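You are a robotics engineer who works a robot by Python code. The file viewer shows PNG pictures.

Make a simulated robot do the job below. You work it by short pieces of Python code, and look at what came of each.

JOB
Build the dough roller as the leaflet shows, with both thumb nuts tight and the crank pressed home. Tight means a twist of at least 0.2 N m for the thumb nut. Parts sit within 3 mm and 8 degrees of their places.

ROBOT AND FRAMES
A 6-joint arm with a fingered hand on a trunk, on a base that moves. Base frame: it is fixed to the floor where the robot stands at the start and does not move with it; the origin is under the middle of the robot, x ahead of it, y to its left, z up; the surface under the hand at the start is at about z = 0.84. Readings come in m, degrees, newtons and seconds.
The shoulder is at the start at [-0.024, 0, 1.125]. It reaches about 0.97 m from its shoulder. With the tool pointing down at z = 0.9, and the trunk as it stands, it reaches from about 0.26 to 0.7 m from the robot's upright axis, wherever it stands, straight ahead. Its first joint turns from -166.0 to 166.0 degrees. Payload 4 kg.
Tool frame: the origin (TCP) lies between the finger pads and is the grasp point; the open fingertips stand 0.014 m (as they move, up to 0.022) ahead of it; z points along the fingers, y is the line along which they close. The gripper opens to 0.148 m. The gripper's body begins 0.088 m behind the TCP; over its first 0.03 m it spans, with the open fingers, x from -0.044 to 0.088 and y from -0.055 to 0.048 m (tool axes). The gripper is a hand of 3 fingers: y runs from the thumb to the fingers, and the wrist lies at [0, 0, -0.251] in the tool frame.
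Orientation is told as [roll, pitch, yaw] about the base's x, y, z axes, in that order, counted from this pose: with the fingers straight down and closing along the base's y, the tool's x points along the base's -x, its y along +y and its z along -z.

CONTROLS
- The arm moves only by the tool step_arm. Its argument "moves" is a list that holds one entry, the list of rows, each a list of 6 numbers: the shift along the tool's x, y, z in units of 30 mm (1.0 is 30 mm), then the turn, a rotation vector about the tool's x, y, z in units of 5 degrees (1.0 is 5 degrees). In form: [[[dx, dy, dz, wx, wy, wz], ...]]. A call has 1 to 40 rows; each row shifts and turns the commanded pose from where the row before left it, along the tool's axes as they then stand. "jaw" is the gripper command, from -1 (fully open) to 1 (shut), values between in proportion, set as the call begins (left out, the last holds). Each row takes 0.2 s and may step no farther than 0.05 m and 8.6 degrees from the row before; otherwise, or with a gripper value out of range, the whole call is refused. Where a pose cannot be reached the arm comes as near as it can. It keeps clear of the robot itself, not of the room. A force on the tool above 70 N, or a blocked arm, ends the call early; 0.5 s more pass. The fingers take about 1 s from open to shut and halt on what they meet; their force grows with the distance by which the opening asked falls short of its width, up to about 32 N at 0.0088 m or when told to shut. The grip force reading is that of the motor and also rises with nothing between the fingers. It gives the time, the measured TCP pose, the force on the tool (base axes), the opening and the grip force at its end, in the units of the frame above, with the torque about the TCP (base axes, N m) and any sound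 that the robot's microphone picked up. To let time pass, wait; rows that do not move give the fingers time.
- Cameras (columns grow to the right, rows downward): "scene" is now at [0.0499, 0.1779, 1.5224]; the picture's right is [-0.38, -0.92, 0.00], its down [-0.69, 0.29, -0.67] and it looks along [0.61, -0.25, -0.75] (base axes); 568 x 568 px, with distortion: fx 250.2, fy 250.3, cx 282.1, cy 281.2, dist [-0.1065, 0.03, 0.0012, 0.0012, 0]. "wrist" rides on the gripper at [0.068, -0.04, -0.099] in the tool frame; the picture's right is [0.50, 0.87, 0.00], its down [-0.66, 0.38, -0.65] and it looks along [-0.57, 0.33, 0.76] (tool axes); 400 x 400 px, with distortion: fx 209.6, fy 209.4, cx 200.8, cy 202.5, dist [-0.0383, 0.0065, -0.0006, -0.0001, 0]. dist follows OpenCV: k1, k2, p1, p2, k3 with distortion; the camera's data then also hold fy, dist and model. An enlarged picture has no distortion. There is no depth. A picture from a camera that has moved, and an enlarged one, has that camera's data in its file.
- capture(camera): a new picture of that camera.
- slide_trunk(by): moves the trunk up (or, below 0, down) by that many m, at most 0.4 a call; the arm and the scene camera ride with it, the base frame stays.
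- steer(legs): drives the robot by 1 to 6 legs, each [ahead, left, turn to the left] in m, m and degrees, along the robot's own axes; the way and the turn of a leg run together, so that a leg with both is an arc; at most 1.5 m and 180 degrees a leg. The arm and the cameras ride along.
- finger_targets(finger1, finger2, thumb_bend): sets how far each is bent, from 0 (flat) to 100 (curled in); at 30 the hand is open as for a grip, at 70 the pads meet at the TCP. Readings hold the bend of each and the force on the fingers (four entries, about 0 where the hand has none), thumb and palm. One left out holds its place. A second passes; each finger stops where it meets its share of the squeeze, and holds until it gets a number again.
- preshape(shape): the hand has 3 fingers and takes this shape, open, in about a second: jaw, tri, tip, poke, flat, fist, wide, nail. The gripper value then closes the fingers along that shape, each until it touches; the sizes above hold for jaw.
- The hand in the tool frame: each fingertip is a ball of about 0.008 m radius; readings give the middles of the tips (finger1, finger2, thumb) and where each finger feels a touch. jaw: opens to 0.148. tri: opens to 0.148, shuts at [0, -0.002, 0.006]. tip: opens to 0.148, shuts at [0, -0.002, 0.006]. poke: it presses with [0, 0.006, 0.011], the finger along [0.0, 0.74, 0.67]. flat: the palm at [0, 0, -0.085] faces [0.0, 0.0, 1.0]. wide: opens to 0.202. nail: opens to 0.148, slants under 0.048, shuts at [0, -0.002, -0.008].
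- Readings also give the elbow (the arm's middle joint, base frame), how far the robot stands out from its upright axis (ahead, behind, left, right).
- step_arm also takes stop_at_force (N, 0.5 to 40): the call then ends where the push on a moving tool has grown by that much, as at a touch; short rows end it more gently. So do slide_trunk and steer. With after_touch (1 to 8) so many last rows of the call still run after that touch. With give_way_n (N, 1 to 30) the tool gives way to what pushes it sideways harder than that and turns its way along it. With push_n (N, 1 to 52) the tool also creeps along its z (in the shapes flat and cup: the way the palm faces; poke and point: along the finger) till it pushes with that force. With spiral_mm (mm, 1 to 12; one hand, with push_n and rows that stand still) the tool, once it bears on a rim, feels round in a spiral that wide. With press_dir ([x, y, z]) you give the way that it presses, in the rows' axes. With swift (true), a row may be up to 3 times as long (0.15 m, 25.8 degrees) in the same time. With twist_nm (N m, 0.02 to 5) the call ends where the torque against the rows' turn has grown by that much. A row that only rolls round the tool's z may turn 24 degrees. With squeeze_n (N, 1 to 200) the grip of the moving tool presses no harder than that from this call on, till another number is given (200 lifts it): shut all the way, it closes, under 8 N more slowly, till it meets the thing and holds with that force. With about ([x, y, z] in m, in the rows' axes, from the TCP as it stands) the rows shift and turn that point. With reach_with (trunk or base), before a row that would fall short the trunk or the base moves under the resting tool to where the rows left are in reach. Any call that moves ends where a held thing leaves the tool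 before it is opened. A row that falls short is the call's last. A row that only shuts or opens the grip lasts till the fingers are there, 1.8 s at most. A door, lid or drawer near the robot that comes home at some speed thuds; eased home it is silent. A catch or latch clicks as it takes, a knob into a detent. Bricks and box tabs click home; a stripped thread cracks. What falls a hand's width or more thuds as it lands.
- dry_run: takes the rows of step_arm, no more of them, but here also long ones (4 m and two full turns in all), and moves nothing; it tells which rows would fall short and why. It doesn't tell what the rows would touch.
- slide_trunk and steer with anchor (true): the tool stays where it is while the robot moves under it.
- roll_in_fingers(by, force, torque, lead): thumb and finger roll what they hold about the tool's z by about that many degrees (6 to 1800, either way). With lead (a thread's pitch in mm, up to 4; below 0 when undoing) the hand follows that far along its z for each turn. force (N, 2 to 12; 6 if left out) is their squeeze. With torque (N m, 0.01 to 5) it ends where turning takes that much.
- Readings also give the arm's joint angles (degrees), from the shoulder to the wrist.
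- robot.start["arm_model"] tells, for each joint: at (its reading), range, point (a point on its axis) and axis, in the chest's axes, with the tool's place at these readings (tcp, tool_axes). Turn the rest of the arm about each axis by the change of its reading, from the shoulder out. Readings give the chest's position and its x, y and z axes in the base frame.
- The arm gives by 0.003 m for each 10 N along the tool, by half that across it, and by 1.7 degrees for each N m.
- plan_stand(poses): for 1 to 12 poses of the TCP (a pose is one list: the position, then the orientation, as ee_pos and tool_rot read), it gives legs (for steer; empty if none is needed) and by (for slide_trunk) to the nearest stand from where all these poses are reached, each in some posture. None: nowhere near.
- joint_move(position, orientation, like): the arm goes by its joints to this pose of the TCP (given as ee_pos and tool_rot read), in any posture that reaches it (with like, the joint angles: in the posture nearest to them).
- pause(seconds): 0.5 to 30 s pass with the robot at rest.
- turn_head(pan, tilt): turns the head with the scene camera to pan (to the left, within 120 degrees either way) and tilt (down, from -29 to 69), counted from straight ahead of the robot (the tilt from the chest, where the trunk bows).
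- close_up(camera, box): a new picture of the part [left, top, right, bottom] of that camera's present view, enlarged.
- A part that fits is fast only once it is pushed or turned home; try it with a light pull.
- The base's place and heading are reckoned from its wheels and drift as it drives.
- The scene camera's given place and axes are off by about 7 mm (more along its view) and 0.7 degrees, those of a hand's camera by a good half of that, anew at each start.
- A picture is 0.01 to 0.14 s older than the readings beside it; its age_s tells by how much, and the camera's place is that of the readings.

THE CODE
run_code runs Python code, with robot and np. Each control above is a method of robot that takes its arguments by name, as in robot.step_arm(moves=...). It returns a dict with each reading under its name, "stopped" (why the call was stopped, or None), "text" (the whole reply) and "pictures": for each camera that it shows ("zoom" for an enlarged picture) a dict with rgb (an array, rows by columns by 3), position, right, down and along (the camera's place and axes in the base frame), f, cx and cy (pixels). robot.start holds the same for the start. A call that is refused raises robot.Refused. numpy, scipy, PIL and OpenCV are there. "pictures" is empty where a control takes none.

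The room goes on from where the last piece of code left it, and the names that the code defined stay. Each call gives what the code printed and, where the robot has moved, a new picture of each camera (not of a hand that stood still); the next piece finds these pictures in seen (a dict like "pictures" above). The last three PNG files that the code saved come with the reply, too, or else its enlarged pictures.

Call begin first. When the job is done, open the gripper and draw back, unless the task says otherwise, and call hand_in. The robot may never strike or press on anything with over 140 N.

Request:
begin()

```text
The code runs in /workdir/runs/start0.
clock: 0.0
ee_pos: [0.3358, -0.0849, 1.1901]
tool_rot: [0.0, 0.0, 0.0]
force: [-0.3, 0.6, 0.7]
ft_torque: [0.0, 0.03, 0.0]
gripper_width: 0.1481
gripper_force: 0.0
shape: jaw
bend: [30.0, 30.0, 30.0]
finger forces: [0.0, 0.0, 0.0, 0.0, 0.0, 0.1]
fingertips: [[0.0716, 0.0408, 0.006], [-0.0706, 0.0405, 0.0065], [0.0, -0.0818, 0.0062]]
joint angles: [15.1, -9.1, 0.0, 107.9, 2.1, 73.8, -105.5]
elbow: [0.006, 0.007, 1.499]
trunk travel left (down, up): [-0.275, 0.042]
robot x, y, heading: [0.0007, -0.0027, 0.2]
stands out: [0.418, 0.278, 0.356, 0.26]
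chest position: [-0.0542, 0.0001, 1.1296]
chest axes: [[0.9912, 0.0, -0.1322], [0.0, 1.0, 0.0], [0.1322, 0.0, 0.9912]]
head pan, tilt: [-22.5, 48.3]
at 0 s; pictures: scene, wrist
```

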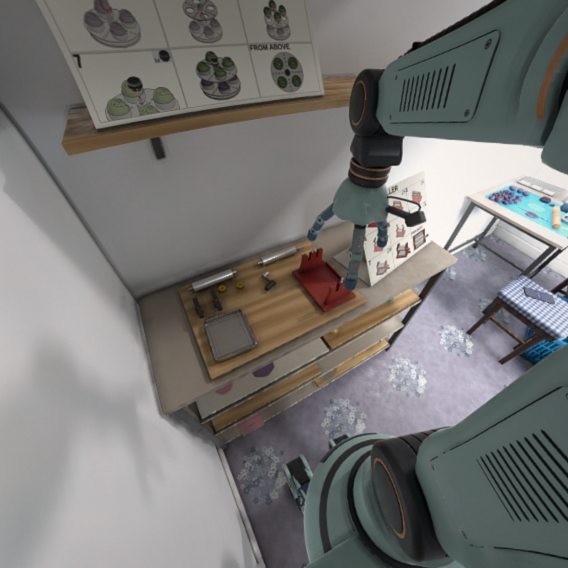

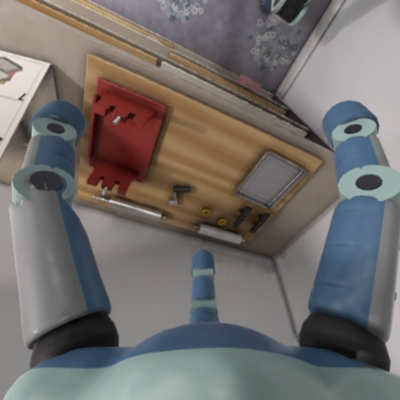

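```python
print(robot.start.keys())
print(robot.start['arm_model'])
from PIL import Image
def save(p,name):
    Image.fromarray(p['rgb']).save(name)
r=robot.close_up(camera='scene',box=[340,165,450,295]); save(r['pictures']['zoom'],'a.png')
print({k:v for k,v in r['pictures']['zoom'].items() if k!='rgb'}, r['pictures']['zoom']['rgb'].shape)
r=robot.close_up(camera='scene',box=[180,240,280,370]); save(r['pictures']['zoom'],'b.png')
r=robot.close_up(camera='scene',box=[250,230,370,330]); save(r['pictures']['zoom'],'c.png')
```

```text
dict_keys(['stopped', 'text', 'clock', 'ee_pos', 'tool_rot', 'force', 'ft_torque', 'gripper_width', 'gripper_force', 'shape', 'bend', 'finger forces', 'fingertips', 'joint angles', 'elbow', 'trunk travel left (down, up)', 'robot x, y, heading', 'stands out', 'chest position', 'chest axes', 'head pan, tilt', 'pictures', 'arm_model'])
{'at': [15.09, -9.08, 0.0, 107.94, 2.05, 73.79, -105.54], 'range': [[-164.0, 164.0], [-84.0, 118.0], [0.0, 0.0], [2.0, 147.0], [-164.0, 164.0], [-115.0, 115.0], [-172.0, 172.0]], 'point': [[0.03, 0.0, -0.1675], [0.03, 0.0, 0.0], [0.0129, 0.0046, 0.1109], [0.0092, 0.0056, 0.3757], [0.1204, -0.0244, 0.3962], [0.3446, -0.0848, 0.36], [0.3538, -0.0848, 0.2907]], 'axis': [[0.0, 0.0, -1.0], [0.2604, 0.9655, 0.0], [0.0, 0.0, 0.0], [0.2604, 0.9655, 0.0], [0.954, -0.2573, -0.154], [0.2655, 0.9634, 0.0354], [0.1325, -0.0001, -0.9912]], 'slides': [False, False, False, False, False, False, False], 'tcp': [0.3778, -0.0848, 0.1116], 'tool_axes': [[-0.9912, 0.0, -0.1325], [0.0, 1.0, -0.0001], [0.1325, -0.0001, -0.9912]]}
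{'position': array([0.0499, 0.1779, 1.5224]), 'right': array([-0.3827, -0.9239,  0.    ]), 'down': array([-0.6896,  0.2857, -0.6655]), 'along': array([ 0.6148, -0.2547, -0.7464]), 'f': 1026.8, 'cx': -202.7, 'cy': 509.3, 'age_s': 0.038} (568, 568, 3)
at 0 s; pictures: a.png, b.png, c.png
```

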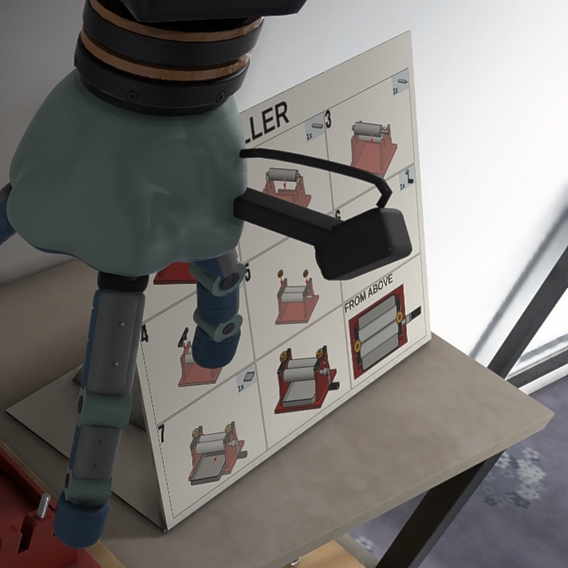

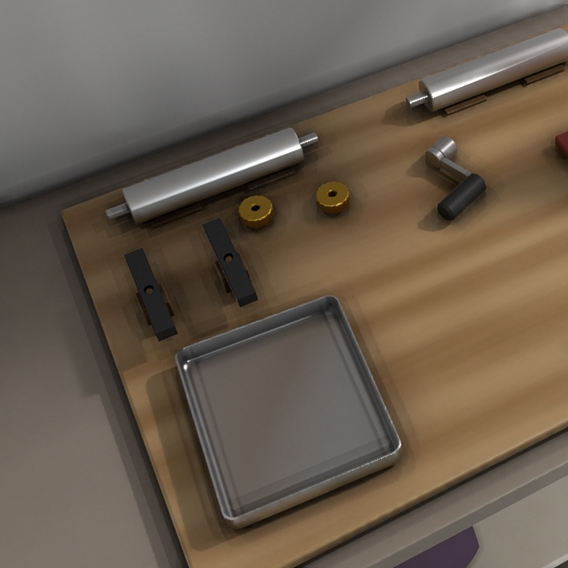

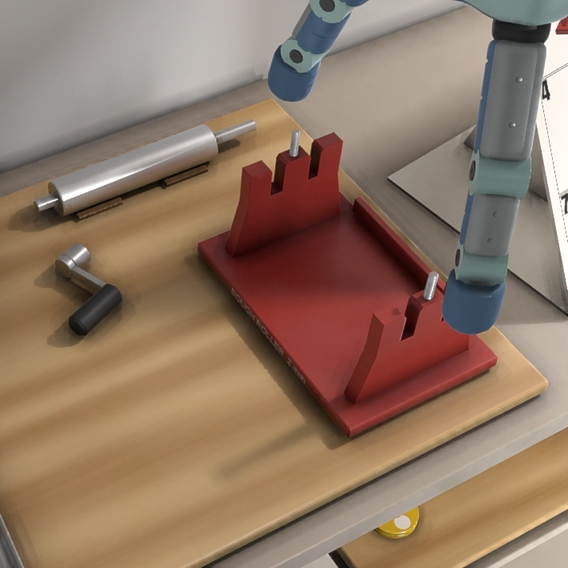

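```python
from scipy.spatial.transform import Rotation as Rot
import cv2
R0=np.diag([-1.,1,-1])
def rpy2R(rpy): return Rot.from_euler('xyz',rpy,degrees=True).as_matrix()@R0
def R2rpy(R): return Rot.from_matrix(R@R0).as_euler('xyz',degrees=True)
S={'last':robot.start}
def upd(r):
    S['last']=r; return r
def pose():
    r=S['last']; return np.array(r['ee_pos'],float), rpy2R(r['tool_rot'])
def brief(r):
    print('pos',r['ee_pos'],'rot',r['tool_rot'],'F',r['force'],'T',r['ft_torque'],'w',r['gripper_width'],'gf',r['gripper_force'],'stop',r['stopped'])
def rows_to(p0,Ra,p1,Rb,step=0.03,ang=6,n=None):
    p0=np.array(p0,float);p1=np.array(p1,float)
    rv=Rot.from_matrix(Ra.T@Rb).as_rotvec()
    if n is None: n=max(1,int(np.ceil(max(np.linalg.norm(p1-p0)/step,np.degrees(np.linalg.norm(rv))/ang))))
    rows=[];R=Ra.copy()
    for i in range(n):
        d=R.T@((p1-p0)/n)
        rows.append(list(d/0.03)+list(np.degrees(rv/n)/5))
        R=R@Rot.from_rotvec(rv/n).as_matrix()
    return [[float(x) for x in r] for r in rows]
r=robot.pause(seconds=0.5);upd(r);print(r['text'])
p,R=pose()
rows=rows_to(p,R,[0.30,0.12,1.19],R)
print(robot.dry_run(moves=[rows])['text'])
r=upd(robot.step_arm(moves=[rows]));print(r['text'])
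r=robot.close_up(camera='scene',box=[335,165,445,295]); save(r['pictures']['zoom'],'a.png')
```

```text
clock: 0.5
ee_pos: [0.3359, -0.085, 1.19]
tool_rot: [0.0, 0.0, 0.0]
force: [0.1, -0.7, -0.9]
mean force: [-0.51, -0.39, 0.11]
ft_torque: [0.02, -0.03, -0.01]
gripper_width: 0.1481
gripper_force: 0.1
shape: jaw
bend: [30.0, 30.0, 30.0]
finger forces: [0.0, 0.0, 0.0, 0.0, 0.1, 0.0]
fingertips: [[0.0716, 0.0408, 0.006], [-0.0706, 0.0405, 0.0065], [0.0, -0.0818, 0.0062]]
joint angles: [15.1, -9.1, 0.0, 107.9, 2.1, 73.8, -105.5]
elbow: [0.006, 0.007, 1.499]
trunk travel left (down, up): [-0.275, 0.042]
robot x, y, heading: [0.0007, -0.0027, 0.2]
stands out: [0.418, 0.278, 0.356, 0.26]
chest position: [-0.0542, 0.0001, 1.1296]
chest axes: [[0.9912, 0.0, -0.1322], [0.0, 1.0, 0.0], [0.1322, 0.0, 0.9912]]
head pan, tilt: [-22.5, 48.3]
every row is in reach
fingertips at the last pose, as now bent (base frame): [[0.228, 0.161, 1.184], [0.37, 0.161, 1.184], [0.299, 0.038, 1.184]]
clock: 2.4
ee_pos: [0.2996, 0.1206, 1.19]
tool_rot: [-0.2, 0.0, 0.0]
force: [-0.7, 0.0, -1.1]
ft_torque: [0.03, -0.03, 0.04]
gripper_width: 0.1481
gripper_force: 0.1
shape: jaw
bend: [30.0, 30.0, 30.0]
finger forces: [0.0, 0.0, 0.1, 0.1, 0.0, 0.0]
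fingertips: [[0.0716, 0.0408, 0.006], [-0.0706, 0.0405, 0.0065], [0.0, -0.0818, 0.0062]]
joint angles: [-23.6, -12.4, 0.0, 111.8, -3.4, 73.8, -65.7]
elbow: [-0.0155, -0.0172, 1.5022]
joints allow a turn about the tool's z of: [230.0, -100.0]
trunk travel left (down, up): [-0.275, 0.042]
robot x, y, heading: [0.0007, -0.0027, 0.2]
stands out: [0.381, 0.278, 0.356, 0.26]
chest position: [-0.0542, 0.0001, 1.1296]
chest axes: [[0.9912, 0.0, -0.1322], [0.0, 1.0, 0.0], [0.1322, 0.0, 0.9912]]
head pan, tilt: [-22.5, 48.3]
at 2 s; pictures: scene, wrist, a.png
```

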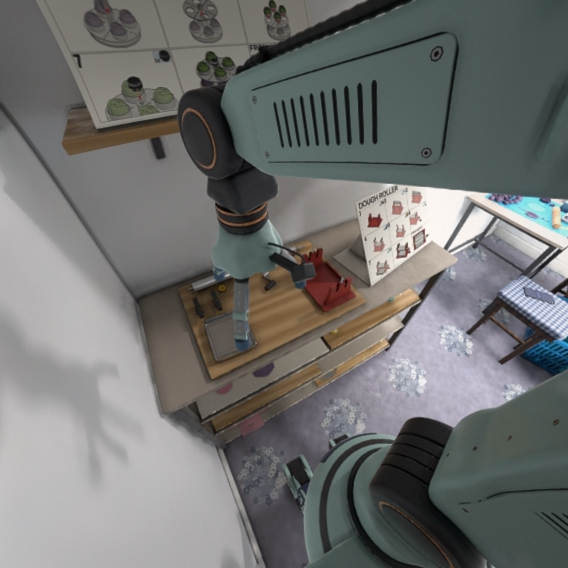

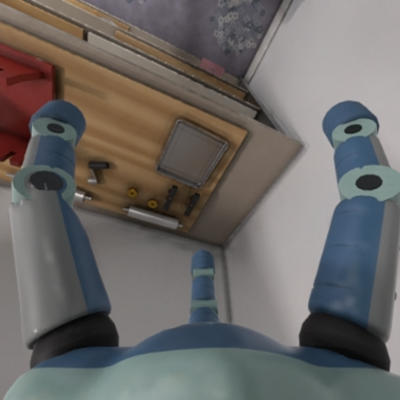

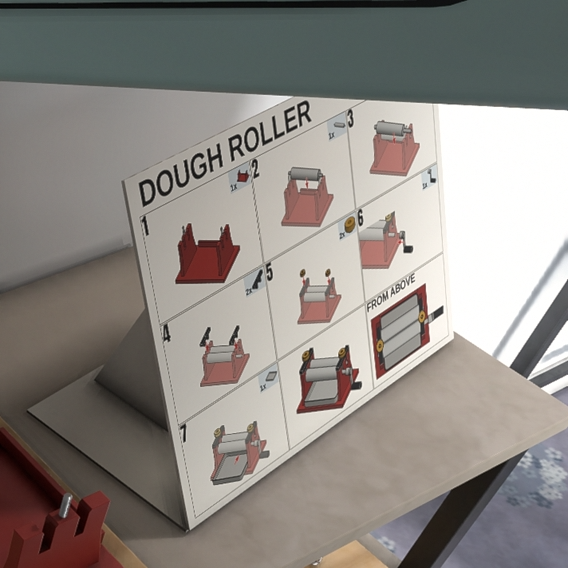

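```python
def zoom(cam,box,name=None):
    r=robot.close_up(camera=cam,box=[float(b) for b in box]); p=r['pictures']['zoom']
    if name: save(p,name)
    return p
z1=zoom('scene',[358,190,404,236],'a.png')
z2=zoom('scene',[388,180,434,226],'b.png')
z3=zoom('scene',[364,228,414,278],'c.png')
```

```text
at 2 s; pictures: a.png, b.png, c.png
```

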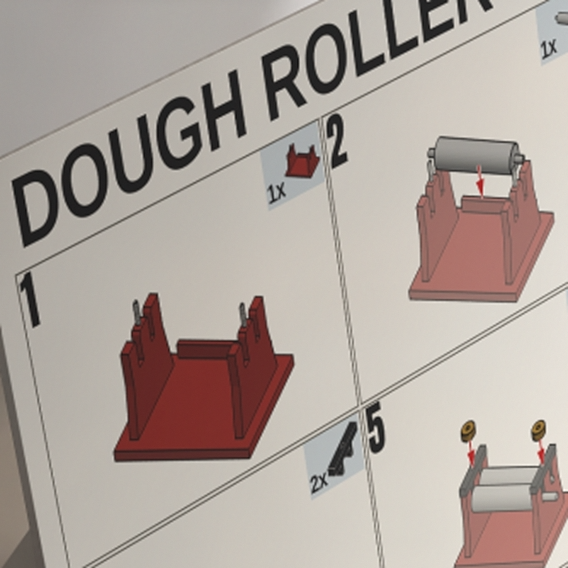

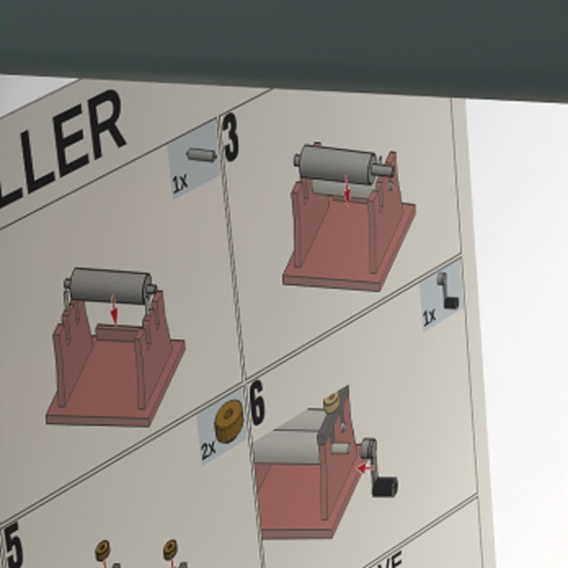

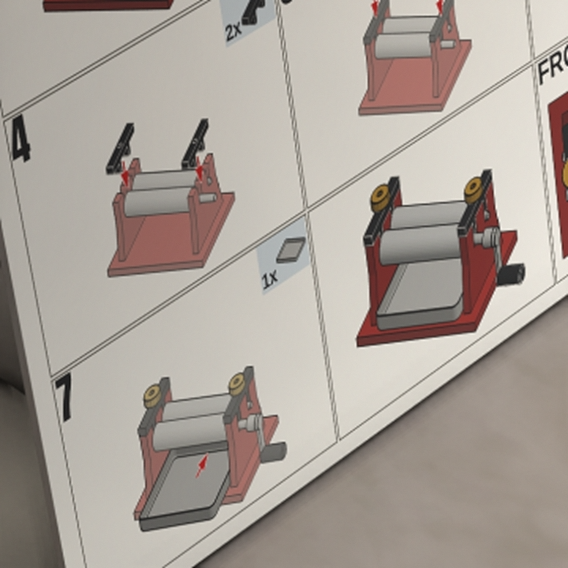

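```python
print({k:v for k,v in seen['scene'].items() if k!='rgb'})
print({k:v for k,v in seen['wrist'].items() if k!='rgb'})
def camK(p):
    K=np.array([[p['f'],0,p['cx']],[0,p.get('fy',p['f']),p['cy']],[0,0,1.]])
    d=np.array(p.get('dist',[0,0,0,0,0]),float)
    Rc=np.stack([p['right'],p['down'],p['along']],1).astype(float)
    return K,d,Rc,np.array(p['position'],float)
def ray(p,uv):
    K,d,Rc,c=camK(p)
    n=cv2.undistortPointsIter(np.array([[uv]],float),K,d,None,None,(3,50,1e-9))[0,0]
    v=Rc@np.array([n[0],n[1],1]); return c,v/np.linalg.norm(v)
def onz(p,uv,z):
    c,v=ray(p,uv); return c+v*(z-c[2])/v[2]
def proj(p,X):
    K,d,Rc,c=camK(p)
    X=np.atleast_2d(np.array(X,float)); Y=(X-c)@Rc
    return cv2.projectPoints(Y,np.zeros(3),np.zeros(3),K,d)[0][:,0]
def tri(obs):
    A=np.zeros((3,3));b=np.zeros(3);L=[]
    for p,uv in obs:
        c,v=ray(p,uv);M=np.eye(3)-np.outer(v,v);A+=M;b+=M@c;L.append((M,c))
    X=np.linalg.solve(A,b)
    return X,[round(float(np.linalg.norm(M@(X-c)))*1000,2) for M,c in L]
np.set_printoptions(precision=4,suppress=True,linewidth=160)
s0=robot.start['pictures']['scene']
for n,uv in dict(boardFL=(211,380),boardBL=(178,289),boardBR=(307,238),boardFR=(367,303),tableFL=(165,415),tableBL=(138,299),tableFR=(457,260),leafL=(370,286),leafR=(431,241),tray=(231,336),nut1=(223,289),nut2=(240,286),crank=(268,281),baseFL=(324,312),baseFR=(355,296),baseBL=(293,273)).items():
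    print(n,onz(s0,uv,0.84))
z4=zoom('scene',[398,220,436,258],'a.png')
z5=zoom('scene',[390,236,418,264],'b.png')
z6=zoom('scene',[384,208,428,240],'c.png')
```

```text
{'position': array([0.0498, 0.1779, 1.5224]), 'right': array([-0.3827, -0.9239,  0.    ]), 'down': array([-0.6895,  0.2857, -0.6655]), 'along': array([ 0.6149, -0.2547, -0.7464]), 'f': 250.2, 'cx': 282.1, 'cy': 281.2, 'fy': 250.3, 'dist': array([-0.1065,  0.03  ,  0.0012,  0.0012,  0.    ]), 'model': 'radial', 'age_s': 0.04}
{'position': array([0.2306, 0.0806, 1.2903]), 'right': array([-0.5002,  0.8659, -0.0047]), 'down': array([0.6543, 0.3815, 0.653 ]), 'along': array([ 0.5672,  0.3236, -0.7573]), 'f': 209.6, 'cx': 200.8, 'cy': 202.5, 'fy': 209.4, 'dist': array([-0.0383,  0.0065, -0.0006, -0.0001,  0.    ]), 'model': 'radial', 'age_s': 0.033}
boardFL [0.3507 0.2654 0.84  ]
boardBL [0.7217 0.3081 0.84  ]
boardBR [ 0.8027 -0.251   0.84  ]
boardFR [ 0.4083 -0.2856  0.84  ]
tableFL [0.3033 0.3982 0.84  ]
tableBL [0.7305 0.4513 0.84  ]
tableFR [ 0.4433 -0.7739  0.84  ]
leafL [ 0.4683 -0.3413  0.84  ]
leafR [ 0.5805 -0.7606  0.84  ]
tray [0.4634 0.1771 0.84  ]
nut1 [0.6585 0.1548 0.84  ]
nut2 [0.6487 0.0941 0.84  ]
crank [ 0.6326 -0.0077  0.84  ]
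baseFL [ 0.4331 -0.1307  0.84  ]
baseFR [ 0.4504 -0.2641  0.84  ]
baseBL [ 0.6345 -0.1087  0.84  ]
at 2 s; pictures: a.png, b.png, c.png
```

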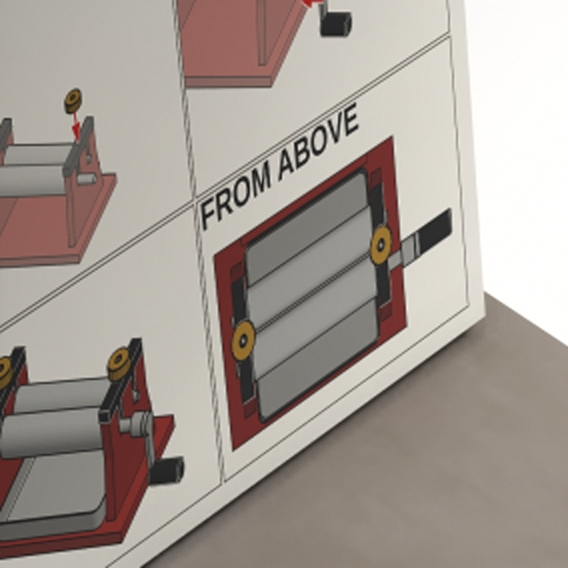

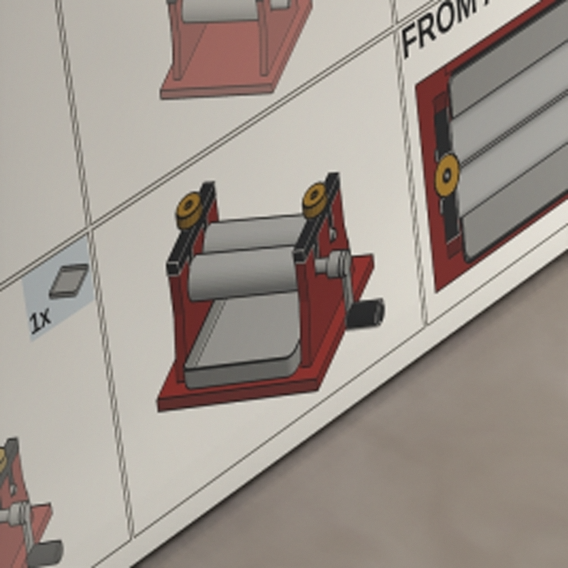

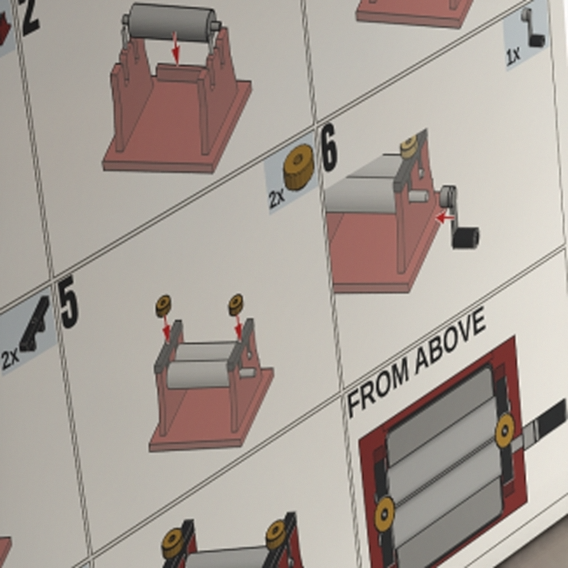

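```python
c,v=ray(s0,(70,108))
n=np.array([1,0.105,0]);d=n@np.array([0.7305,0.4513,0])
for dd in (0,0.02,0.05):
    X=c+v*((d+dd-n@c)/(n@v));print(X, onz(s0,(62,143),X[2]), onz(s0,(345,92),X[2]))
r=robot.turn_head(pan=0,tilt=30);upd(r)
p=robot.capture(camera='scene')['pictures']['scene'];save(p,'a.png');sA=p
r=robot.turn_head(pan=30,tilt=60);upd(r)
p=robot.capture(camera='scene')['pictures']['scene'];save(p,'b.png');sB=p
r=robot.turn_head(pan=-15,tilt=48);upd(r)
print(sA['position'],sB['position'])
```

```text
[0.7402 0.3589 1.4141] [0.497  0.3266 1.4141] [ 0.6034 -0.2012  1.4141]
[0.7597 0.364  1.4111] [0.5096 0.3307 1.4111] [ 0.619  -0.2118  1.4111]
[0.7889 0.3716 1.4065] [0.5285 0.337  1.4065] [ 0.6424 -0.2279  1.4065]
[0.0698 0.21   1.5516] [0.0335 0.2454 1.5065]
at 6 s; pictures: scene, wrist, a.png, b.png
```

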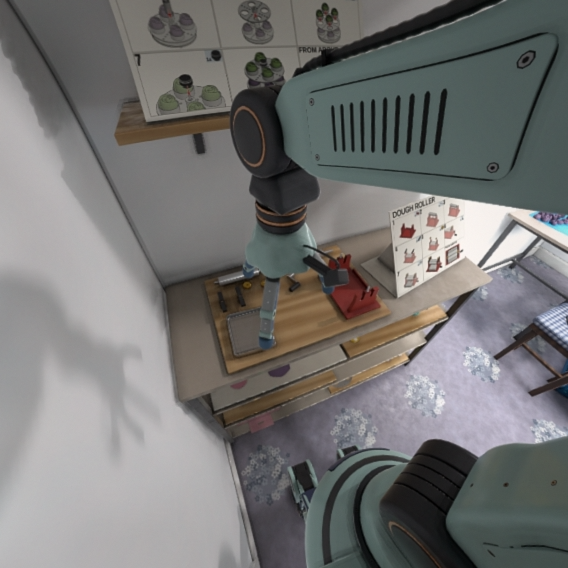

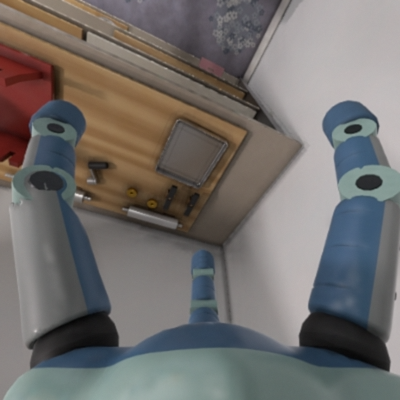

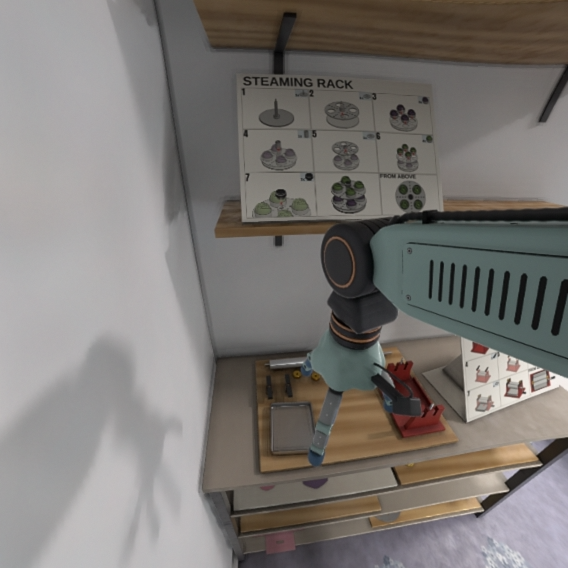

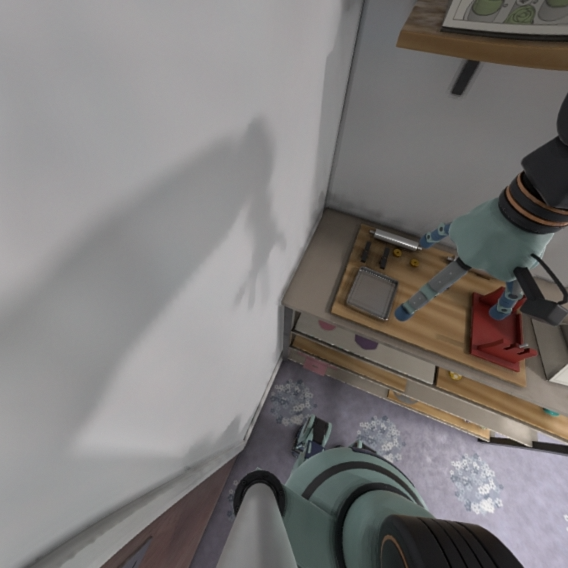

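```python
AM=robot.start['arm_model']
def fk(q,r=None):
    r=r or S['last']
    C=np.array(r['chest axes']).T; c0=np.array(r['chest position'])
    R=np.eye(3);t=np.zeros(3);pts=[]
    for i in range(7):
        a=np.array(AM['axis'][i]);p=np.array(AM['point'][i])
        pts.append(R@p+t)
        if np.linalg.norm(a)<0.5: continue
        Ri=Rot.from_rotvec(a/np.linalg.norm(a)*np.radians(q[i]-AM['at'][i])).as_matrix()
        t=R@(p-Ri@p)+t;R=R@Ri
    pts.append(R@np.array(AM['tcp'])+t)
    return np.array([C@p+c0 for p in pts]), C@R@np.array(AM['tool_axes']).T
print(fk(S['last']['joint angles']))
def go(p,rpy=None,R=None,step=0.03,ang=7,show=True,**kw):
    p0,Ra=pose()
    Rb=R if R is not None else (Ra if rpy is None else rpy2R(rpy))
    rows=rows_to(p0,Ra,p,Rb,step,ang)
    while rows:
        r=upd(robot.step_arm(moves=[rows[:40]],**kw)); rows=rows[40:]
        if r['stopped']: break
    if show: brief(r)
    return r
def dry(p,rpy=None,R=None):
    p0,Ra=pose()
    Rb=R if R is not None else (Ra if rpy is None else rpy2R(rpy))
    print(robot.dry_run(moves=[rows_to(p0,Ra,p,Rb,0.04,8)])['text'])
VW=[]
def snap(name=None):
    p=robot.capture(camera='wrist')['pictures']['wrist']
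    p['tcp'],p['R']=pose()
    if name: save(p,name)
    return p
def wz(box,name=None):
    p=zoom('wrist',box,name); p['tcp'],p['R']=pose(); return p
for n,uv in dict(foot=(334,258),foot2=(360,243)).items(): print(n,onz(s0,uv,0.84))
r=go([0.33,0.12,1.03],[0,0,0])
r=go([0.40,-0.17,1.02],[0,0,0])
print(r['text'])
w=wz([0,0,400,400],'a.png');print(w['rgb'].shape,{k:v for k,v in w.items() if k!='rgb'})
```

```text
(array([[-0.0466,  0.0001,  0.9596],
       [-0.0245,  0.0001,  1.1256],
       [-0.0321, -0.0095,  1.2373],
       [-0.015 , -0.0173,  1.5014],
       [ 0.0926,  0.0283,  1.5069],
       [ 0.2986,  0.1201,  1.4411],
       [ 0.2986,  0.1201,  1.3711],
       [ 0.2987,  0.1202,  1.1904]]), array([[-1.    ,  0.0003,  0.0004],
       [ 0.0003,  1.    ,  0.0006],
       [-0.0004,  0.0006, -1.    ]]))
foot [ 0.6475 -0.2947  0.84  ]
foot2 [ 0.6871 -0.4478  0.84  ]
pos [0.3287, 0.1191, 1.0281] rot [0.0, 0.1, 0.1] F [-0.4, -0.2, -0.2] T [-0.03, -0.01, 0.02] w 0.1481 gf 0.1 stop None
pos [0.399, -0.1678, 1.0223] rot [0.2, 0.0, 0.0] F [-0.1, -0.2, 0.7] T [-0.01, 0.0, -0.04] w 0.1481 gf 0.2 stop None
clock: 10.5
ee_pos: [0.399, -0.1678, 1.0223]
tool_rot: [0.2, 0.0, 0.0]
force: [-0.1, -0.2, 0.7]
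ft_torque: [-0.01, 0.0, -0.04]
gripper_width: 0.1481
gripper_force: 0.2
shape: jaw
bend: [30.0, 30.0, 30.0]
finger forces: [0.0, 0.0, 0.1, 0.0, 0.0, 0.0]
fingertips: [[0.0716, 0.0408, 0.006], [-0.0706, 0.0405, 0.0065], [0.0, -0.0818, 0.0062]]
joint angles: [23.0, 13.1, 0.0, 109.4, 4.0, 50.7, -115.4]
elbow: [0.1356, -0.0476, 1.462]
joints allow a turn about the tool's z of: [280.0, -50.0]
trunk travel left (down, up): [-0.275, 0.042]
robot x, y, heading: [0.0007, -0.0027, 0.2]
stands out: [0.481, 0.278, 0.351, 0.26]
chest position: [-0.0543, 0.0, 1.1296]
chest axes: [[0.9912, 0.0, -0.1321], [0.0, 1.0, 0.0], [0.1321, 0.0, 0.9912]]
head pan, tilt: [-15.0, 48.0]
(400, 400, 3) {'position': array([ 0.3302, -0.21  ,  1.1219]), 'right': array([-0.5014,  0.8652,  0.0026]), 'down': array([0.6543, 0.3772, 0.6555]), 'along': array([ 0.5662,  0.3303, -0.7552]), 'f': 198.7, 'cx': 200.6, 'cy': 201.9, 'age_s': 0.029, 'tcp': array([ 0.399 , -0.1678,  1.0223]), 'R': array([[-1.    ,  0.    ,  0.    ],
       [ 0.    ,  1.    ,  0.0035],
       [ 0.    ,  0.0035, -1.    ]])}
at 10 s; pictures: scene, wrist, a.png
```

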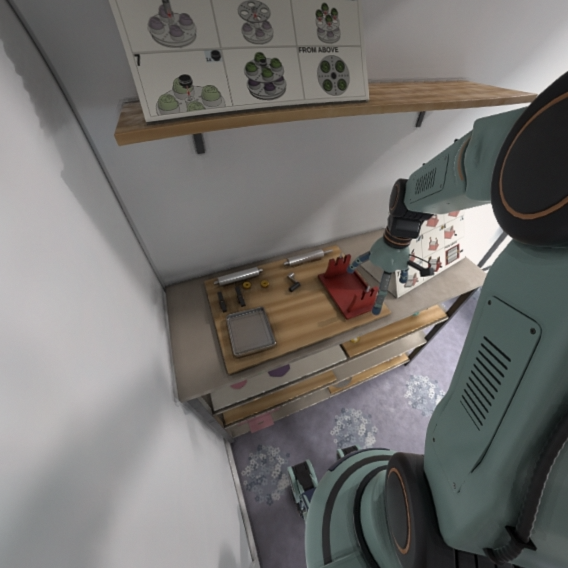

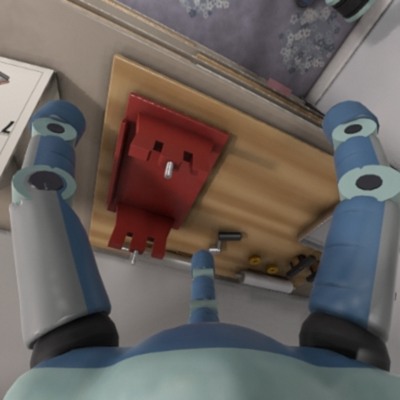

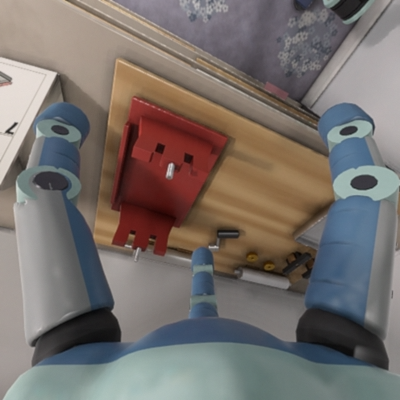

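```python
import time,pickle
def mosaic(cam='wrist',box=(0,0,400,400),n=3,name=None):
    l,t,r_,b=box; tiles=[]
    w=(r_-l)/n;h=(b-t)/n;m=0.06*w
    W=400 if cam=='wrist' else 568
    for i in range(n):
        for j in range(n):
            bx=[max(0,l+j*w-m),max(0,t+i*h-m),min(W,l+(j+1)*w+m),min(W,t+(i+1)*h+m)]
            tiles.append(zoom(cam,bx))
    f=float(np.median([p['f'] for p in tiles]))
    xs=[];ys=[]
    for p in tiles:
        H,Wd=p['rgb'].shape[:2]
        xs+=[(0-p['cx'])/p['f']*f,(Wd-1-p['cx'])/p['f']*f];ys+=[(0-p['cy'])/p['f']*f,(H-1-p['cy'])/p['f']*f]
    cx=-min(xs);cy=-min(ys);Wo=int(max(xs)+cx);Ho=int(max(ys)+cy)
    acc=np.zeros((Ho,Wo,3),np.float32);ws=np.zeros((Ho,Wo),np.float32)
    for p in tiles:
        s=f/p['f'];M=np.array([[s,0,cx-s*p['cx']],[0,s,cy-s*p['cy']]])
        H,Wd=p['rgb'].shape[:2]
        wy=np.minimum(np.arange(H),np.arange(H)[::-1]);wx=np.minimum(np.arange(Wd),np.arange(Wd)[::-1])
        wt=np.clip(np.minimum(wy[:,None],wx[None,:]),0,20).astype(np.float32)
        ww=cv2.warpAffine(wt,M,(Wo,Ho));acc+=cv2.warpAffine(p['rgb'].astype(np.float32),M,(Wo,Ho),flags=cv2.INTER_CUBIC,borderMode=cv2.BORDER_REPLICATE)*ww[...,None];ws+=ww
    out={k:tiles[0][k] for k in('position','right','down','along')}
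    out.update(rgb=np.clip(acc/np.maximum(ws,1e-6)[...,None],0,255).astype(np.uint8),f=f,cx=cx,cy=cy,cam=cam)
    out['tcp'],out['R']=pose()
    if name: save(out,name)
    return out
t=time.time()
r=upd(robot.pause(seconds=0.5));brief(r)
m=mosaic(name='a.png');VW.append(m);print(time.time()-t,m['rgb'].shape,m['f'],m['cx'],m['cy'])
r=upd(robot.pause(seconds=0.5));brief(r);print(r['clock'])
```

```text
pos [0.3992, -0.1673, 1.0223] rot [0.0, -0.2, 0.1] F [0.2, 0.5, 0.1] T [-0.02, -0.02, 0.0] w 0.1481 gf 0.0 stop None
13.66024661064148 (1107, 1108, 3) 550.9 556.6968432510885 559.9588904951212
pos [0.3991, -0.1673, 1.0223] rot [0.0, -0.2, 0.1] F [0.7, -0.5, -0.3] T [0.0, -0.04, 0.02] w 0.1481 gf 0.0 stop None
11.5
at 11 s; pictures: scene, wrist, a.png
```

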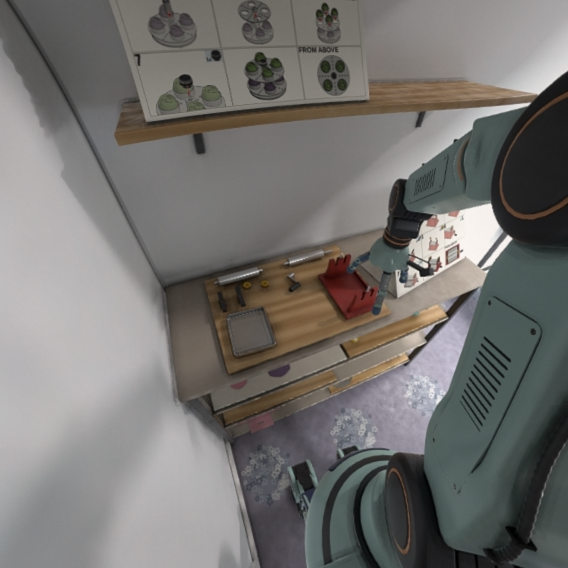

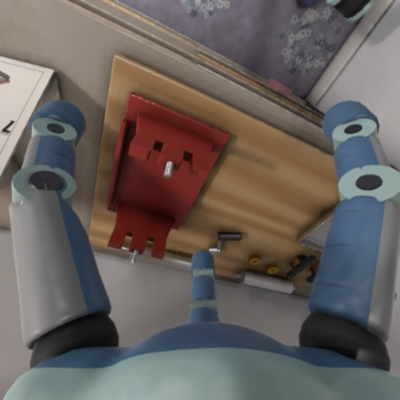

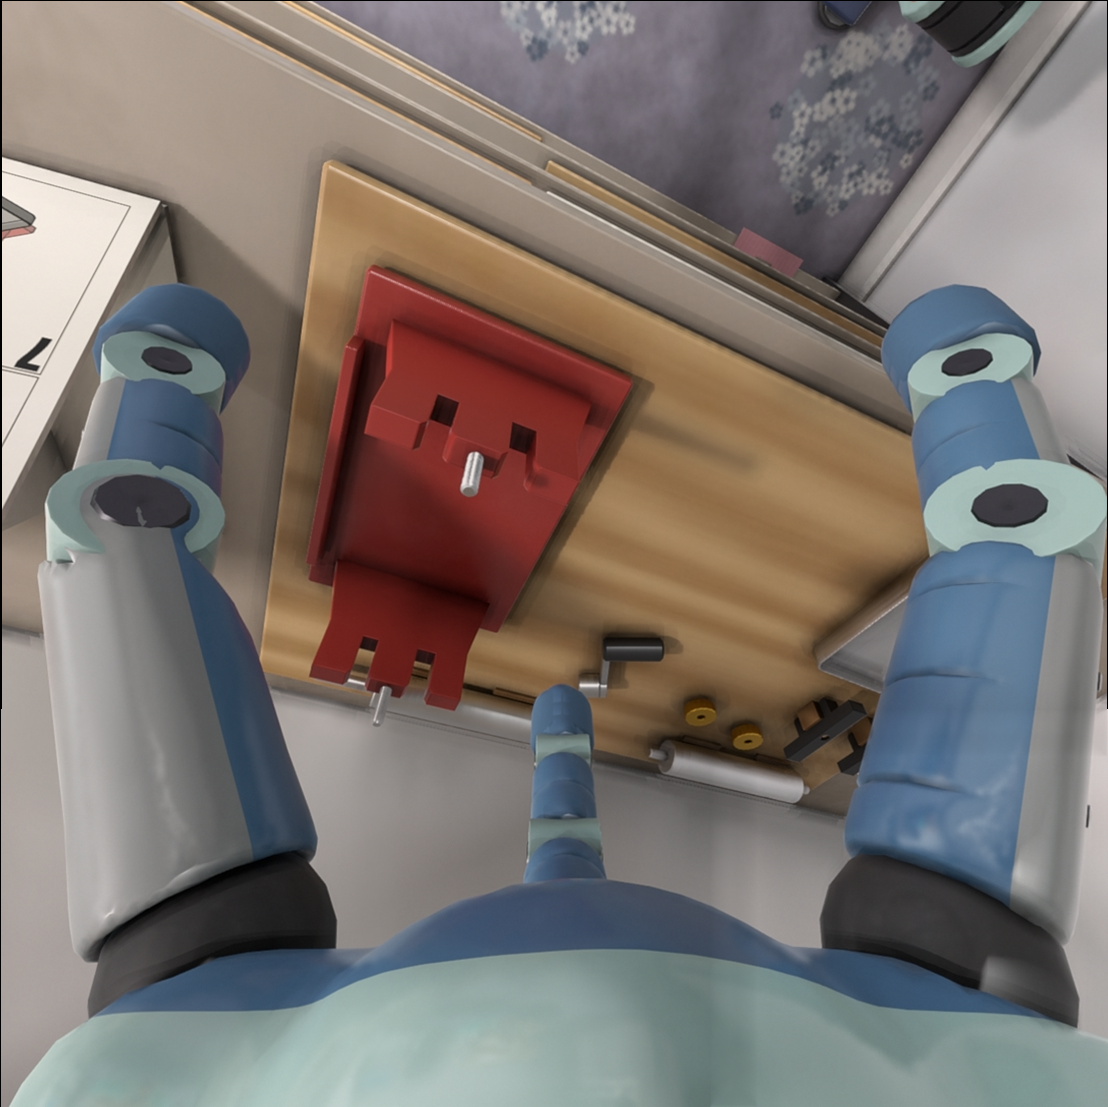

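```python
def clear(r=None):
    r=r or S['last']
    P,_=fk(r['joint angles'],r)
    pts=np.concatenate([np.linspace(P[3],P[4],5),np.linspace(P[4],P[5],10)])
    # shelf: front edge through (0.497,0.327)-(0.603,-0.2), z 1.375..
    u=np.array([0.528,0.106,0]);u/=np.linalg.norm(u)
    dx=np.maximum(0,u@np.array([0.49,0.327,0])-pts@u);dz=np.maximum(0,1.375-pts[:,2])
    return round(float(np.min(np.hypot(dx,dz))-0.06),3)
r=go([0.49,-0.15,1.01],[0,0,-30]);print(clear(),r['joint angles'])
upd(robot.pause(seconds=0.5));brief(S['last'])
m=mosaic(box=(40,20,360,340),name='a.png');VW.append(m)
r=go([0.52,-0.08,1.0],[0,0,-120]);print(clear(),r['joint angles'])
upd(robot.pause(seconds=0.5));brief(S['last'])
m=mosaic(box=(40,20,360,340),name='b.png');VW.append(m)
```

```text
pos [0.4914, -0.152, 1.0093] rot [-0.4, 0.3, -30.5] F [-0.3, 0.5, 0.1] T [-0.02, 0.03, -0.02] w 0.1481 gf 0.1 stop None
0.086 [16.9, 24.9, 0.0, 91.9, 2.3, 56.4, -77.5]
pos [0.4912, -0.1514, 1.0098] rot [-0.5, 0.1, -30.4] F [1.2, -0.6, 0.7] T [-0.01, 0.02, -0.06] w 0.1481 gf 0.1 stop None
pos [0.5184, -0.082, 1.0014] rot [0.2, 0.4, -120.2] F [-0.6, -0.2, 0.0] T [-0.01, -0.05, -0.02] w 0.1481 gf 0.1 stop None
0.072 [9.0, 26.5, 0.0, 90.3, 1.9, 55.4, 20.2]
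pos [0.5185, -0.0821, 1.0013] rot [0.2, 0.5, -120.0] F [-0.2, -0.2, -0.3] T [0.0, 0.01, -0.02] w 0.1481 gf 0.1 stop None
at 17 s; pictures: scene, wrist, a.png, b.png
```

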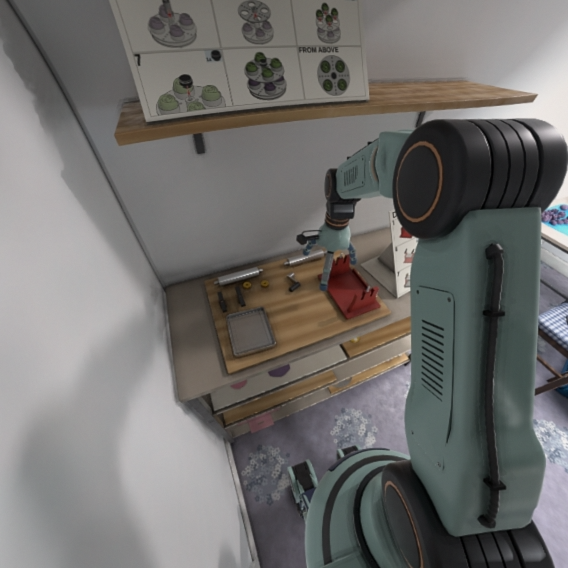

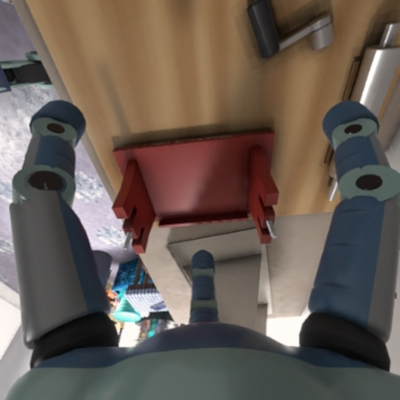

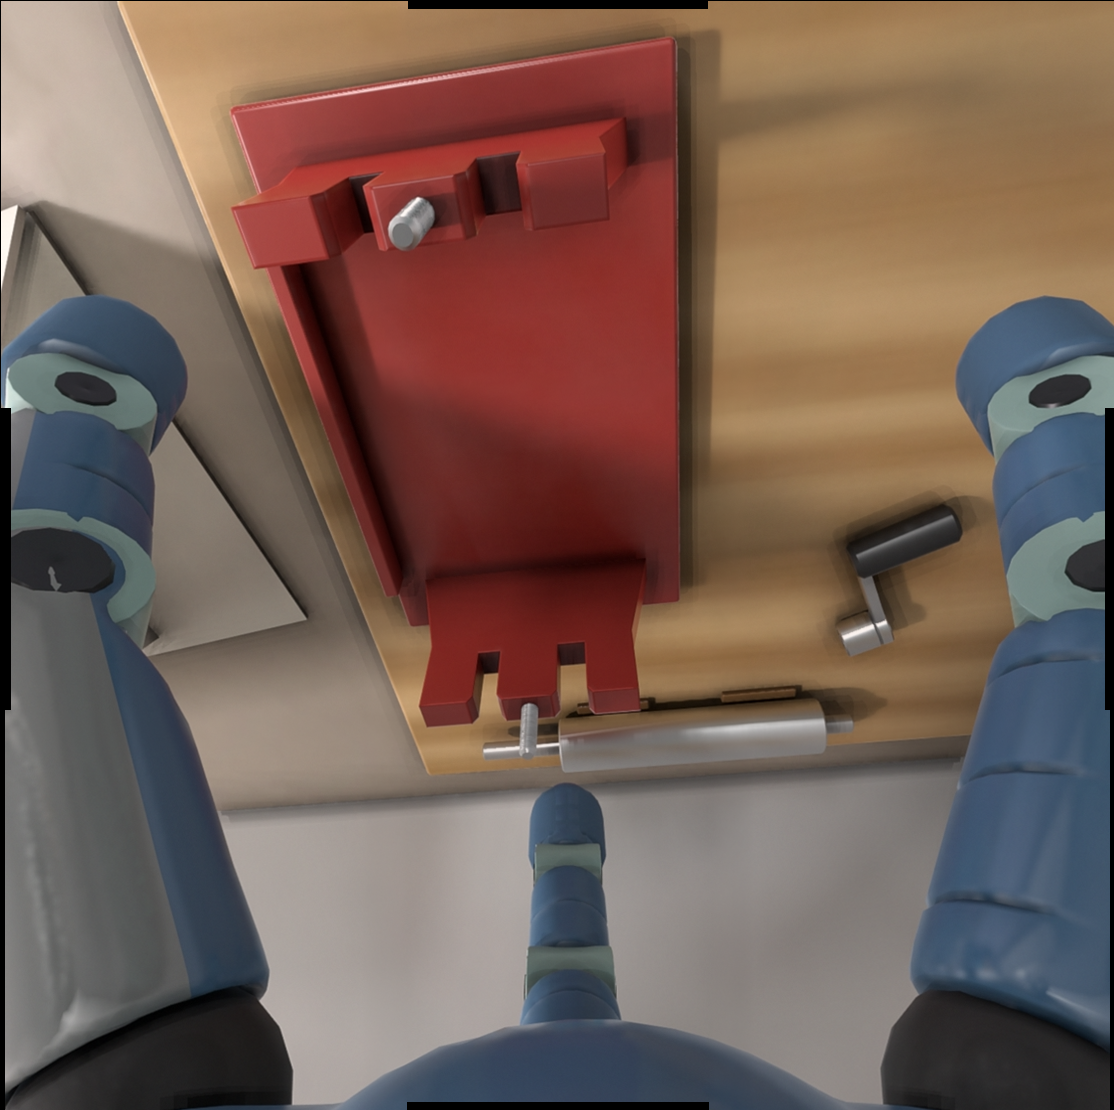

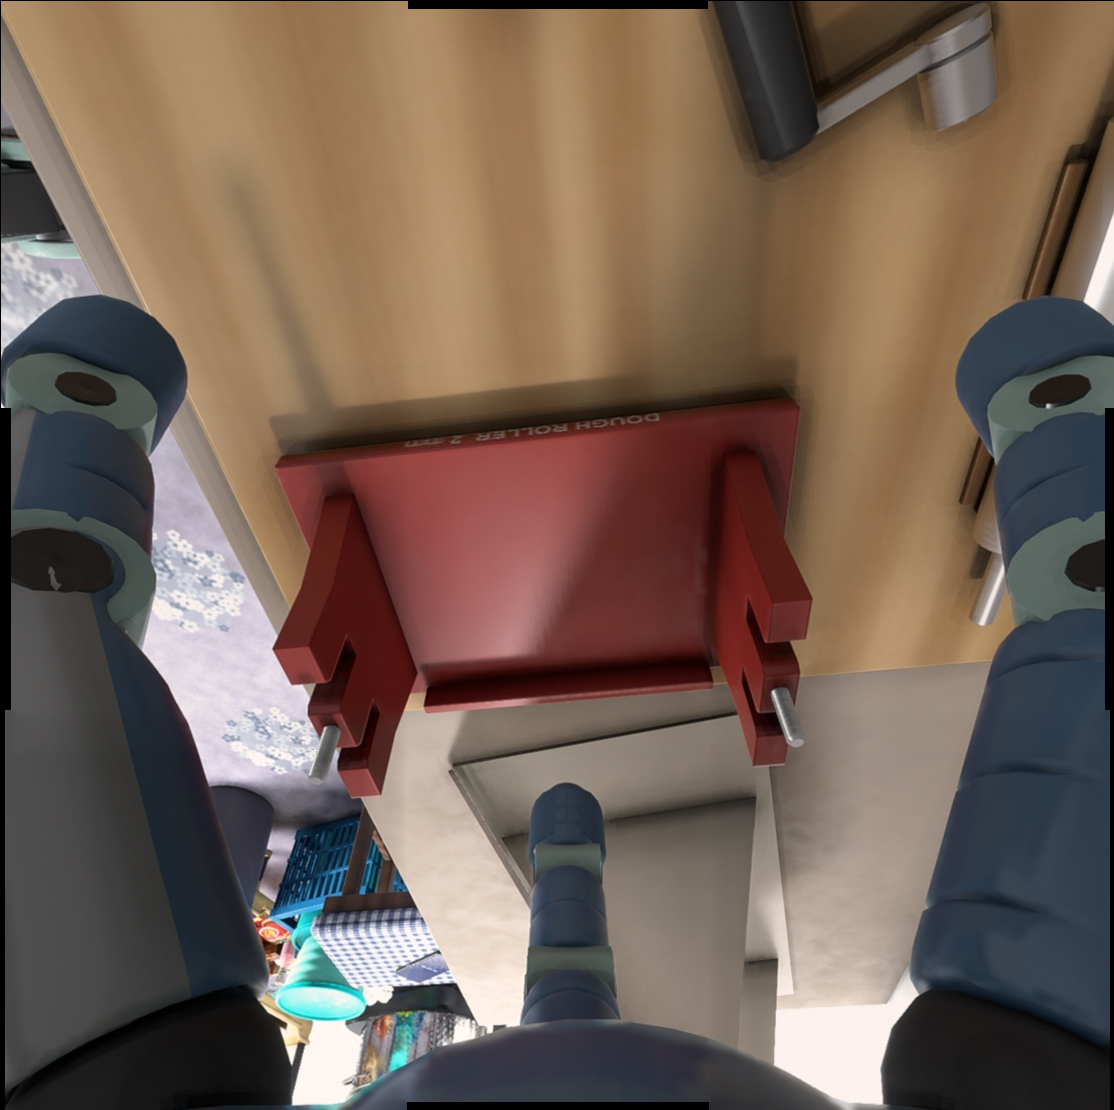

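```python
r=go([0.60,-0.12,1.0],[0,0,-185]);print(clear(),r['joint angles'])
upd(robot.pause(seconds=0.5));brief(S['last'])
m=mosaic(box=(40,20,360,340),name='a.png');VW.append(m)
r=go([0.56,-0.14,1.01],[0,0,-100]);print(clear(),r['joint angles'])
r=go([0.52,-0.17,1.01],[0,0,-75]);print(clear(),r['joint angles'])
upd(robot.pause(seconds=0.5));brief(S['last'])
m=mosaic(box=(40,0,360,320),name='b.png');VW.append(m)
r=go([0.48,-0.17,1.02],[0,0,30]);print(clear(),r['joint angles'])
upd(robot.pause(seconds=0.5));brief(S['last'])
m=mosaic(box=(40,0,360,320),name='c.png');VW.append(m)
```

```text
pos [0.6016, -0.119, 0.9977] rot [0.1, -0.1, 175.0] F [0.0, 0.2, 0.3] T [0.02, 0.0, 0.04] w 0.1481 gf 0.1 stop None
0.046 [11.1, 40.4, 0.0, 65.0, 1.6, 67.3, 83.3]
pos [0.6016, -0.1191, 0.9975] rot [0.1, -0.1, 175.1] F [0.0, 1.1, 0.3] T [0.0, 0.02, 0.0] w 0.1481 gf 0.0 stop None
pos [0.5589, -0.1388, 1.0122] rot [0.0, 0.1, -99.8] F [0.4, 0.9, 0.2] T [-0.01, -0.01, 0.0] w 0.1481 gf 0.1 stop None
0.05 [14.0, 33.4, 0.0, 75.8, 2.2, 63.4, -5.0]
pos [0.5213, -0.1712, 1.0102] rot [-0.3, 0.0, -75.1] F [-0.3, -0.4, -0.5] T [-0.01, -0.01, 0.02] w 0.1481 gf 0.0 stop None
0.073 [18.1, 29.5, 0.0, 83.7, 2.6, 59.9, -34.0]
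pos [0.5214, -0.1711, 1.0102] rot [-0.3, 0.0, -75.2] F [0.1, -0.5, 0.1] T [0.02, 0.02, 0.01] w 0.1481 gf 0.1 stop None
pos [0.4776, -0.1701, 1.0184] rot [-0.1, -0.2, 29.9] F [-0.1, -0.2, -0.4] T [0.0, -0.04, -0.01] w 0.1481 gf 0.0 stop None
0.093 [19.6, 22.9, 0.0, 93.7, 3.3, 56.1, -141.2]
pos [0.4779, -0.17, 1.0185] rot [0.0, -0.2, 29.7] F [0.3, -0.1, 0.0] T [-0.02, 0.04, -0.01] w 0.1481 gf 0.0 stop None
at 29 s; pictures: scene, wrist, a.png, b.png, c.png
```

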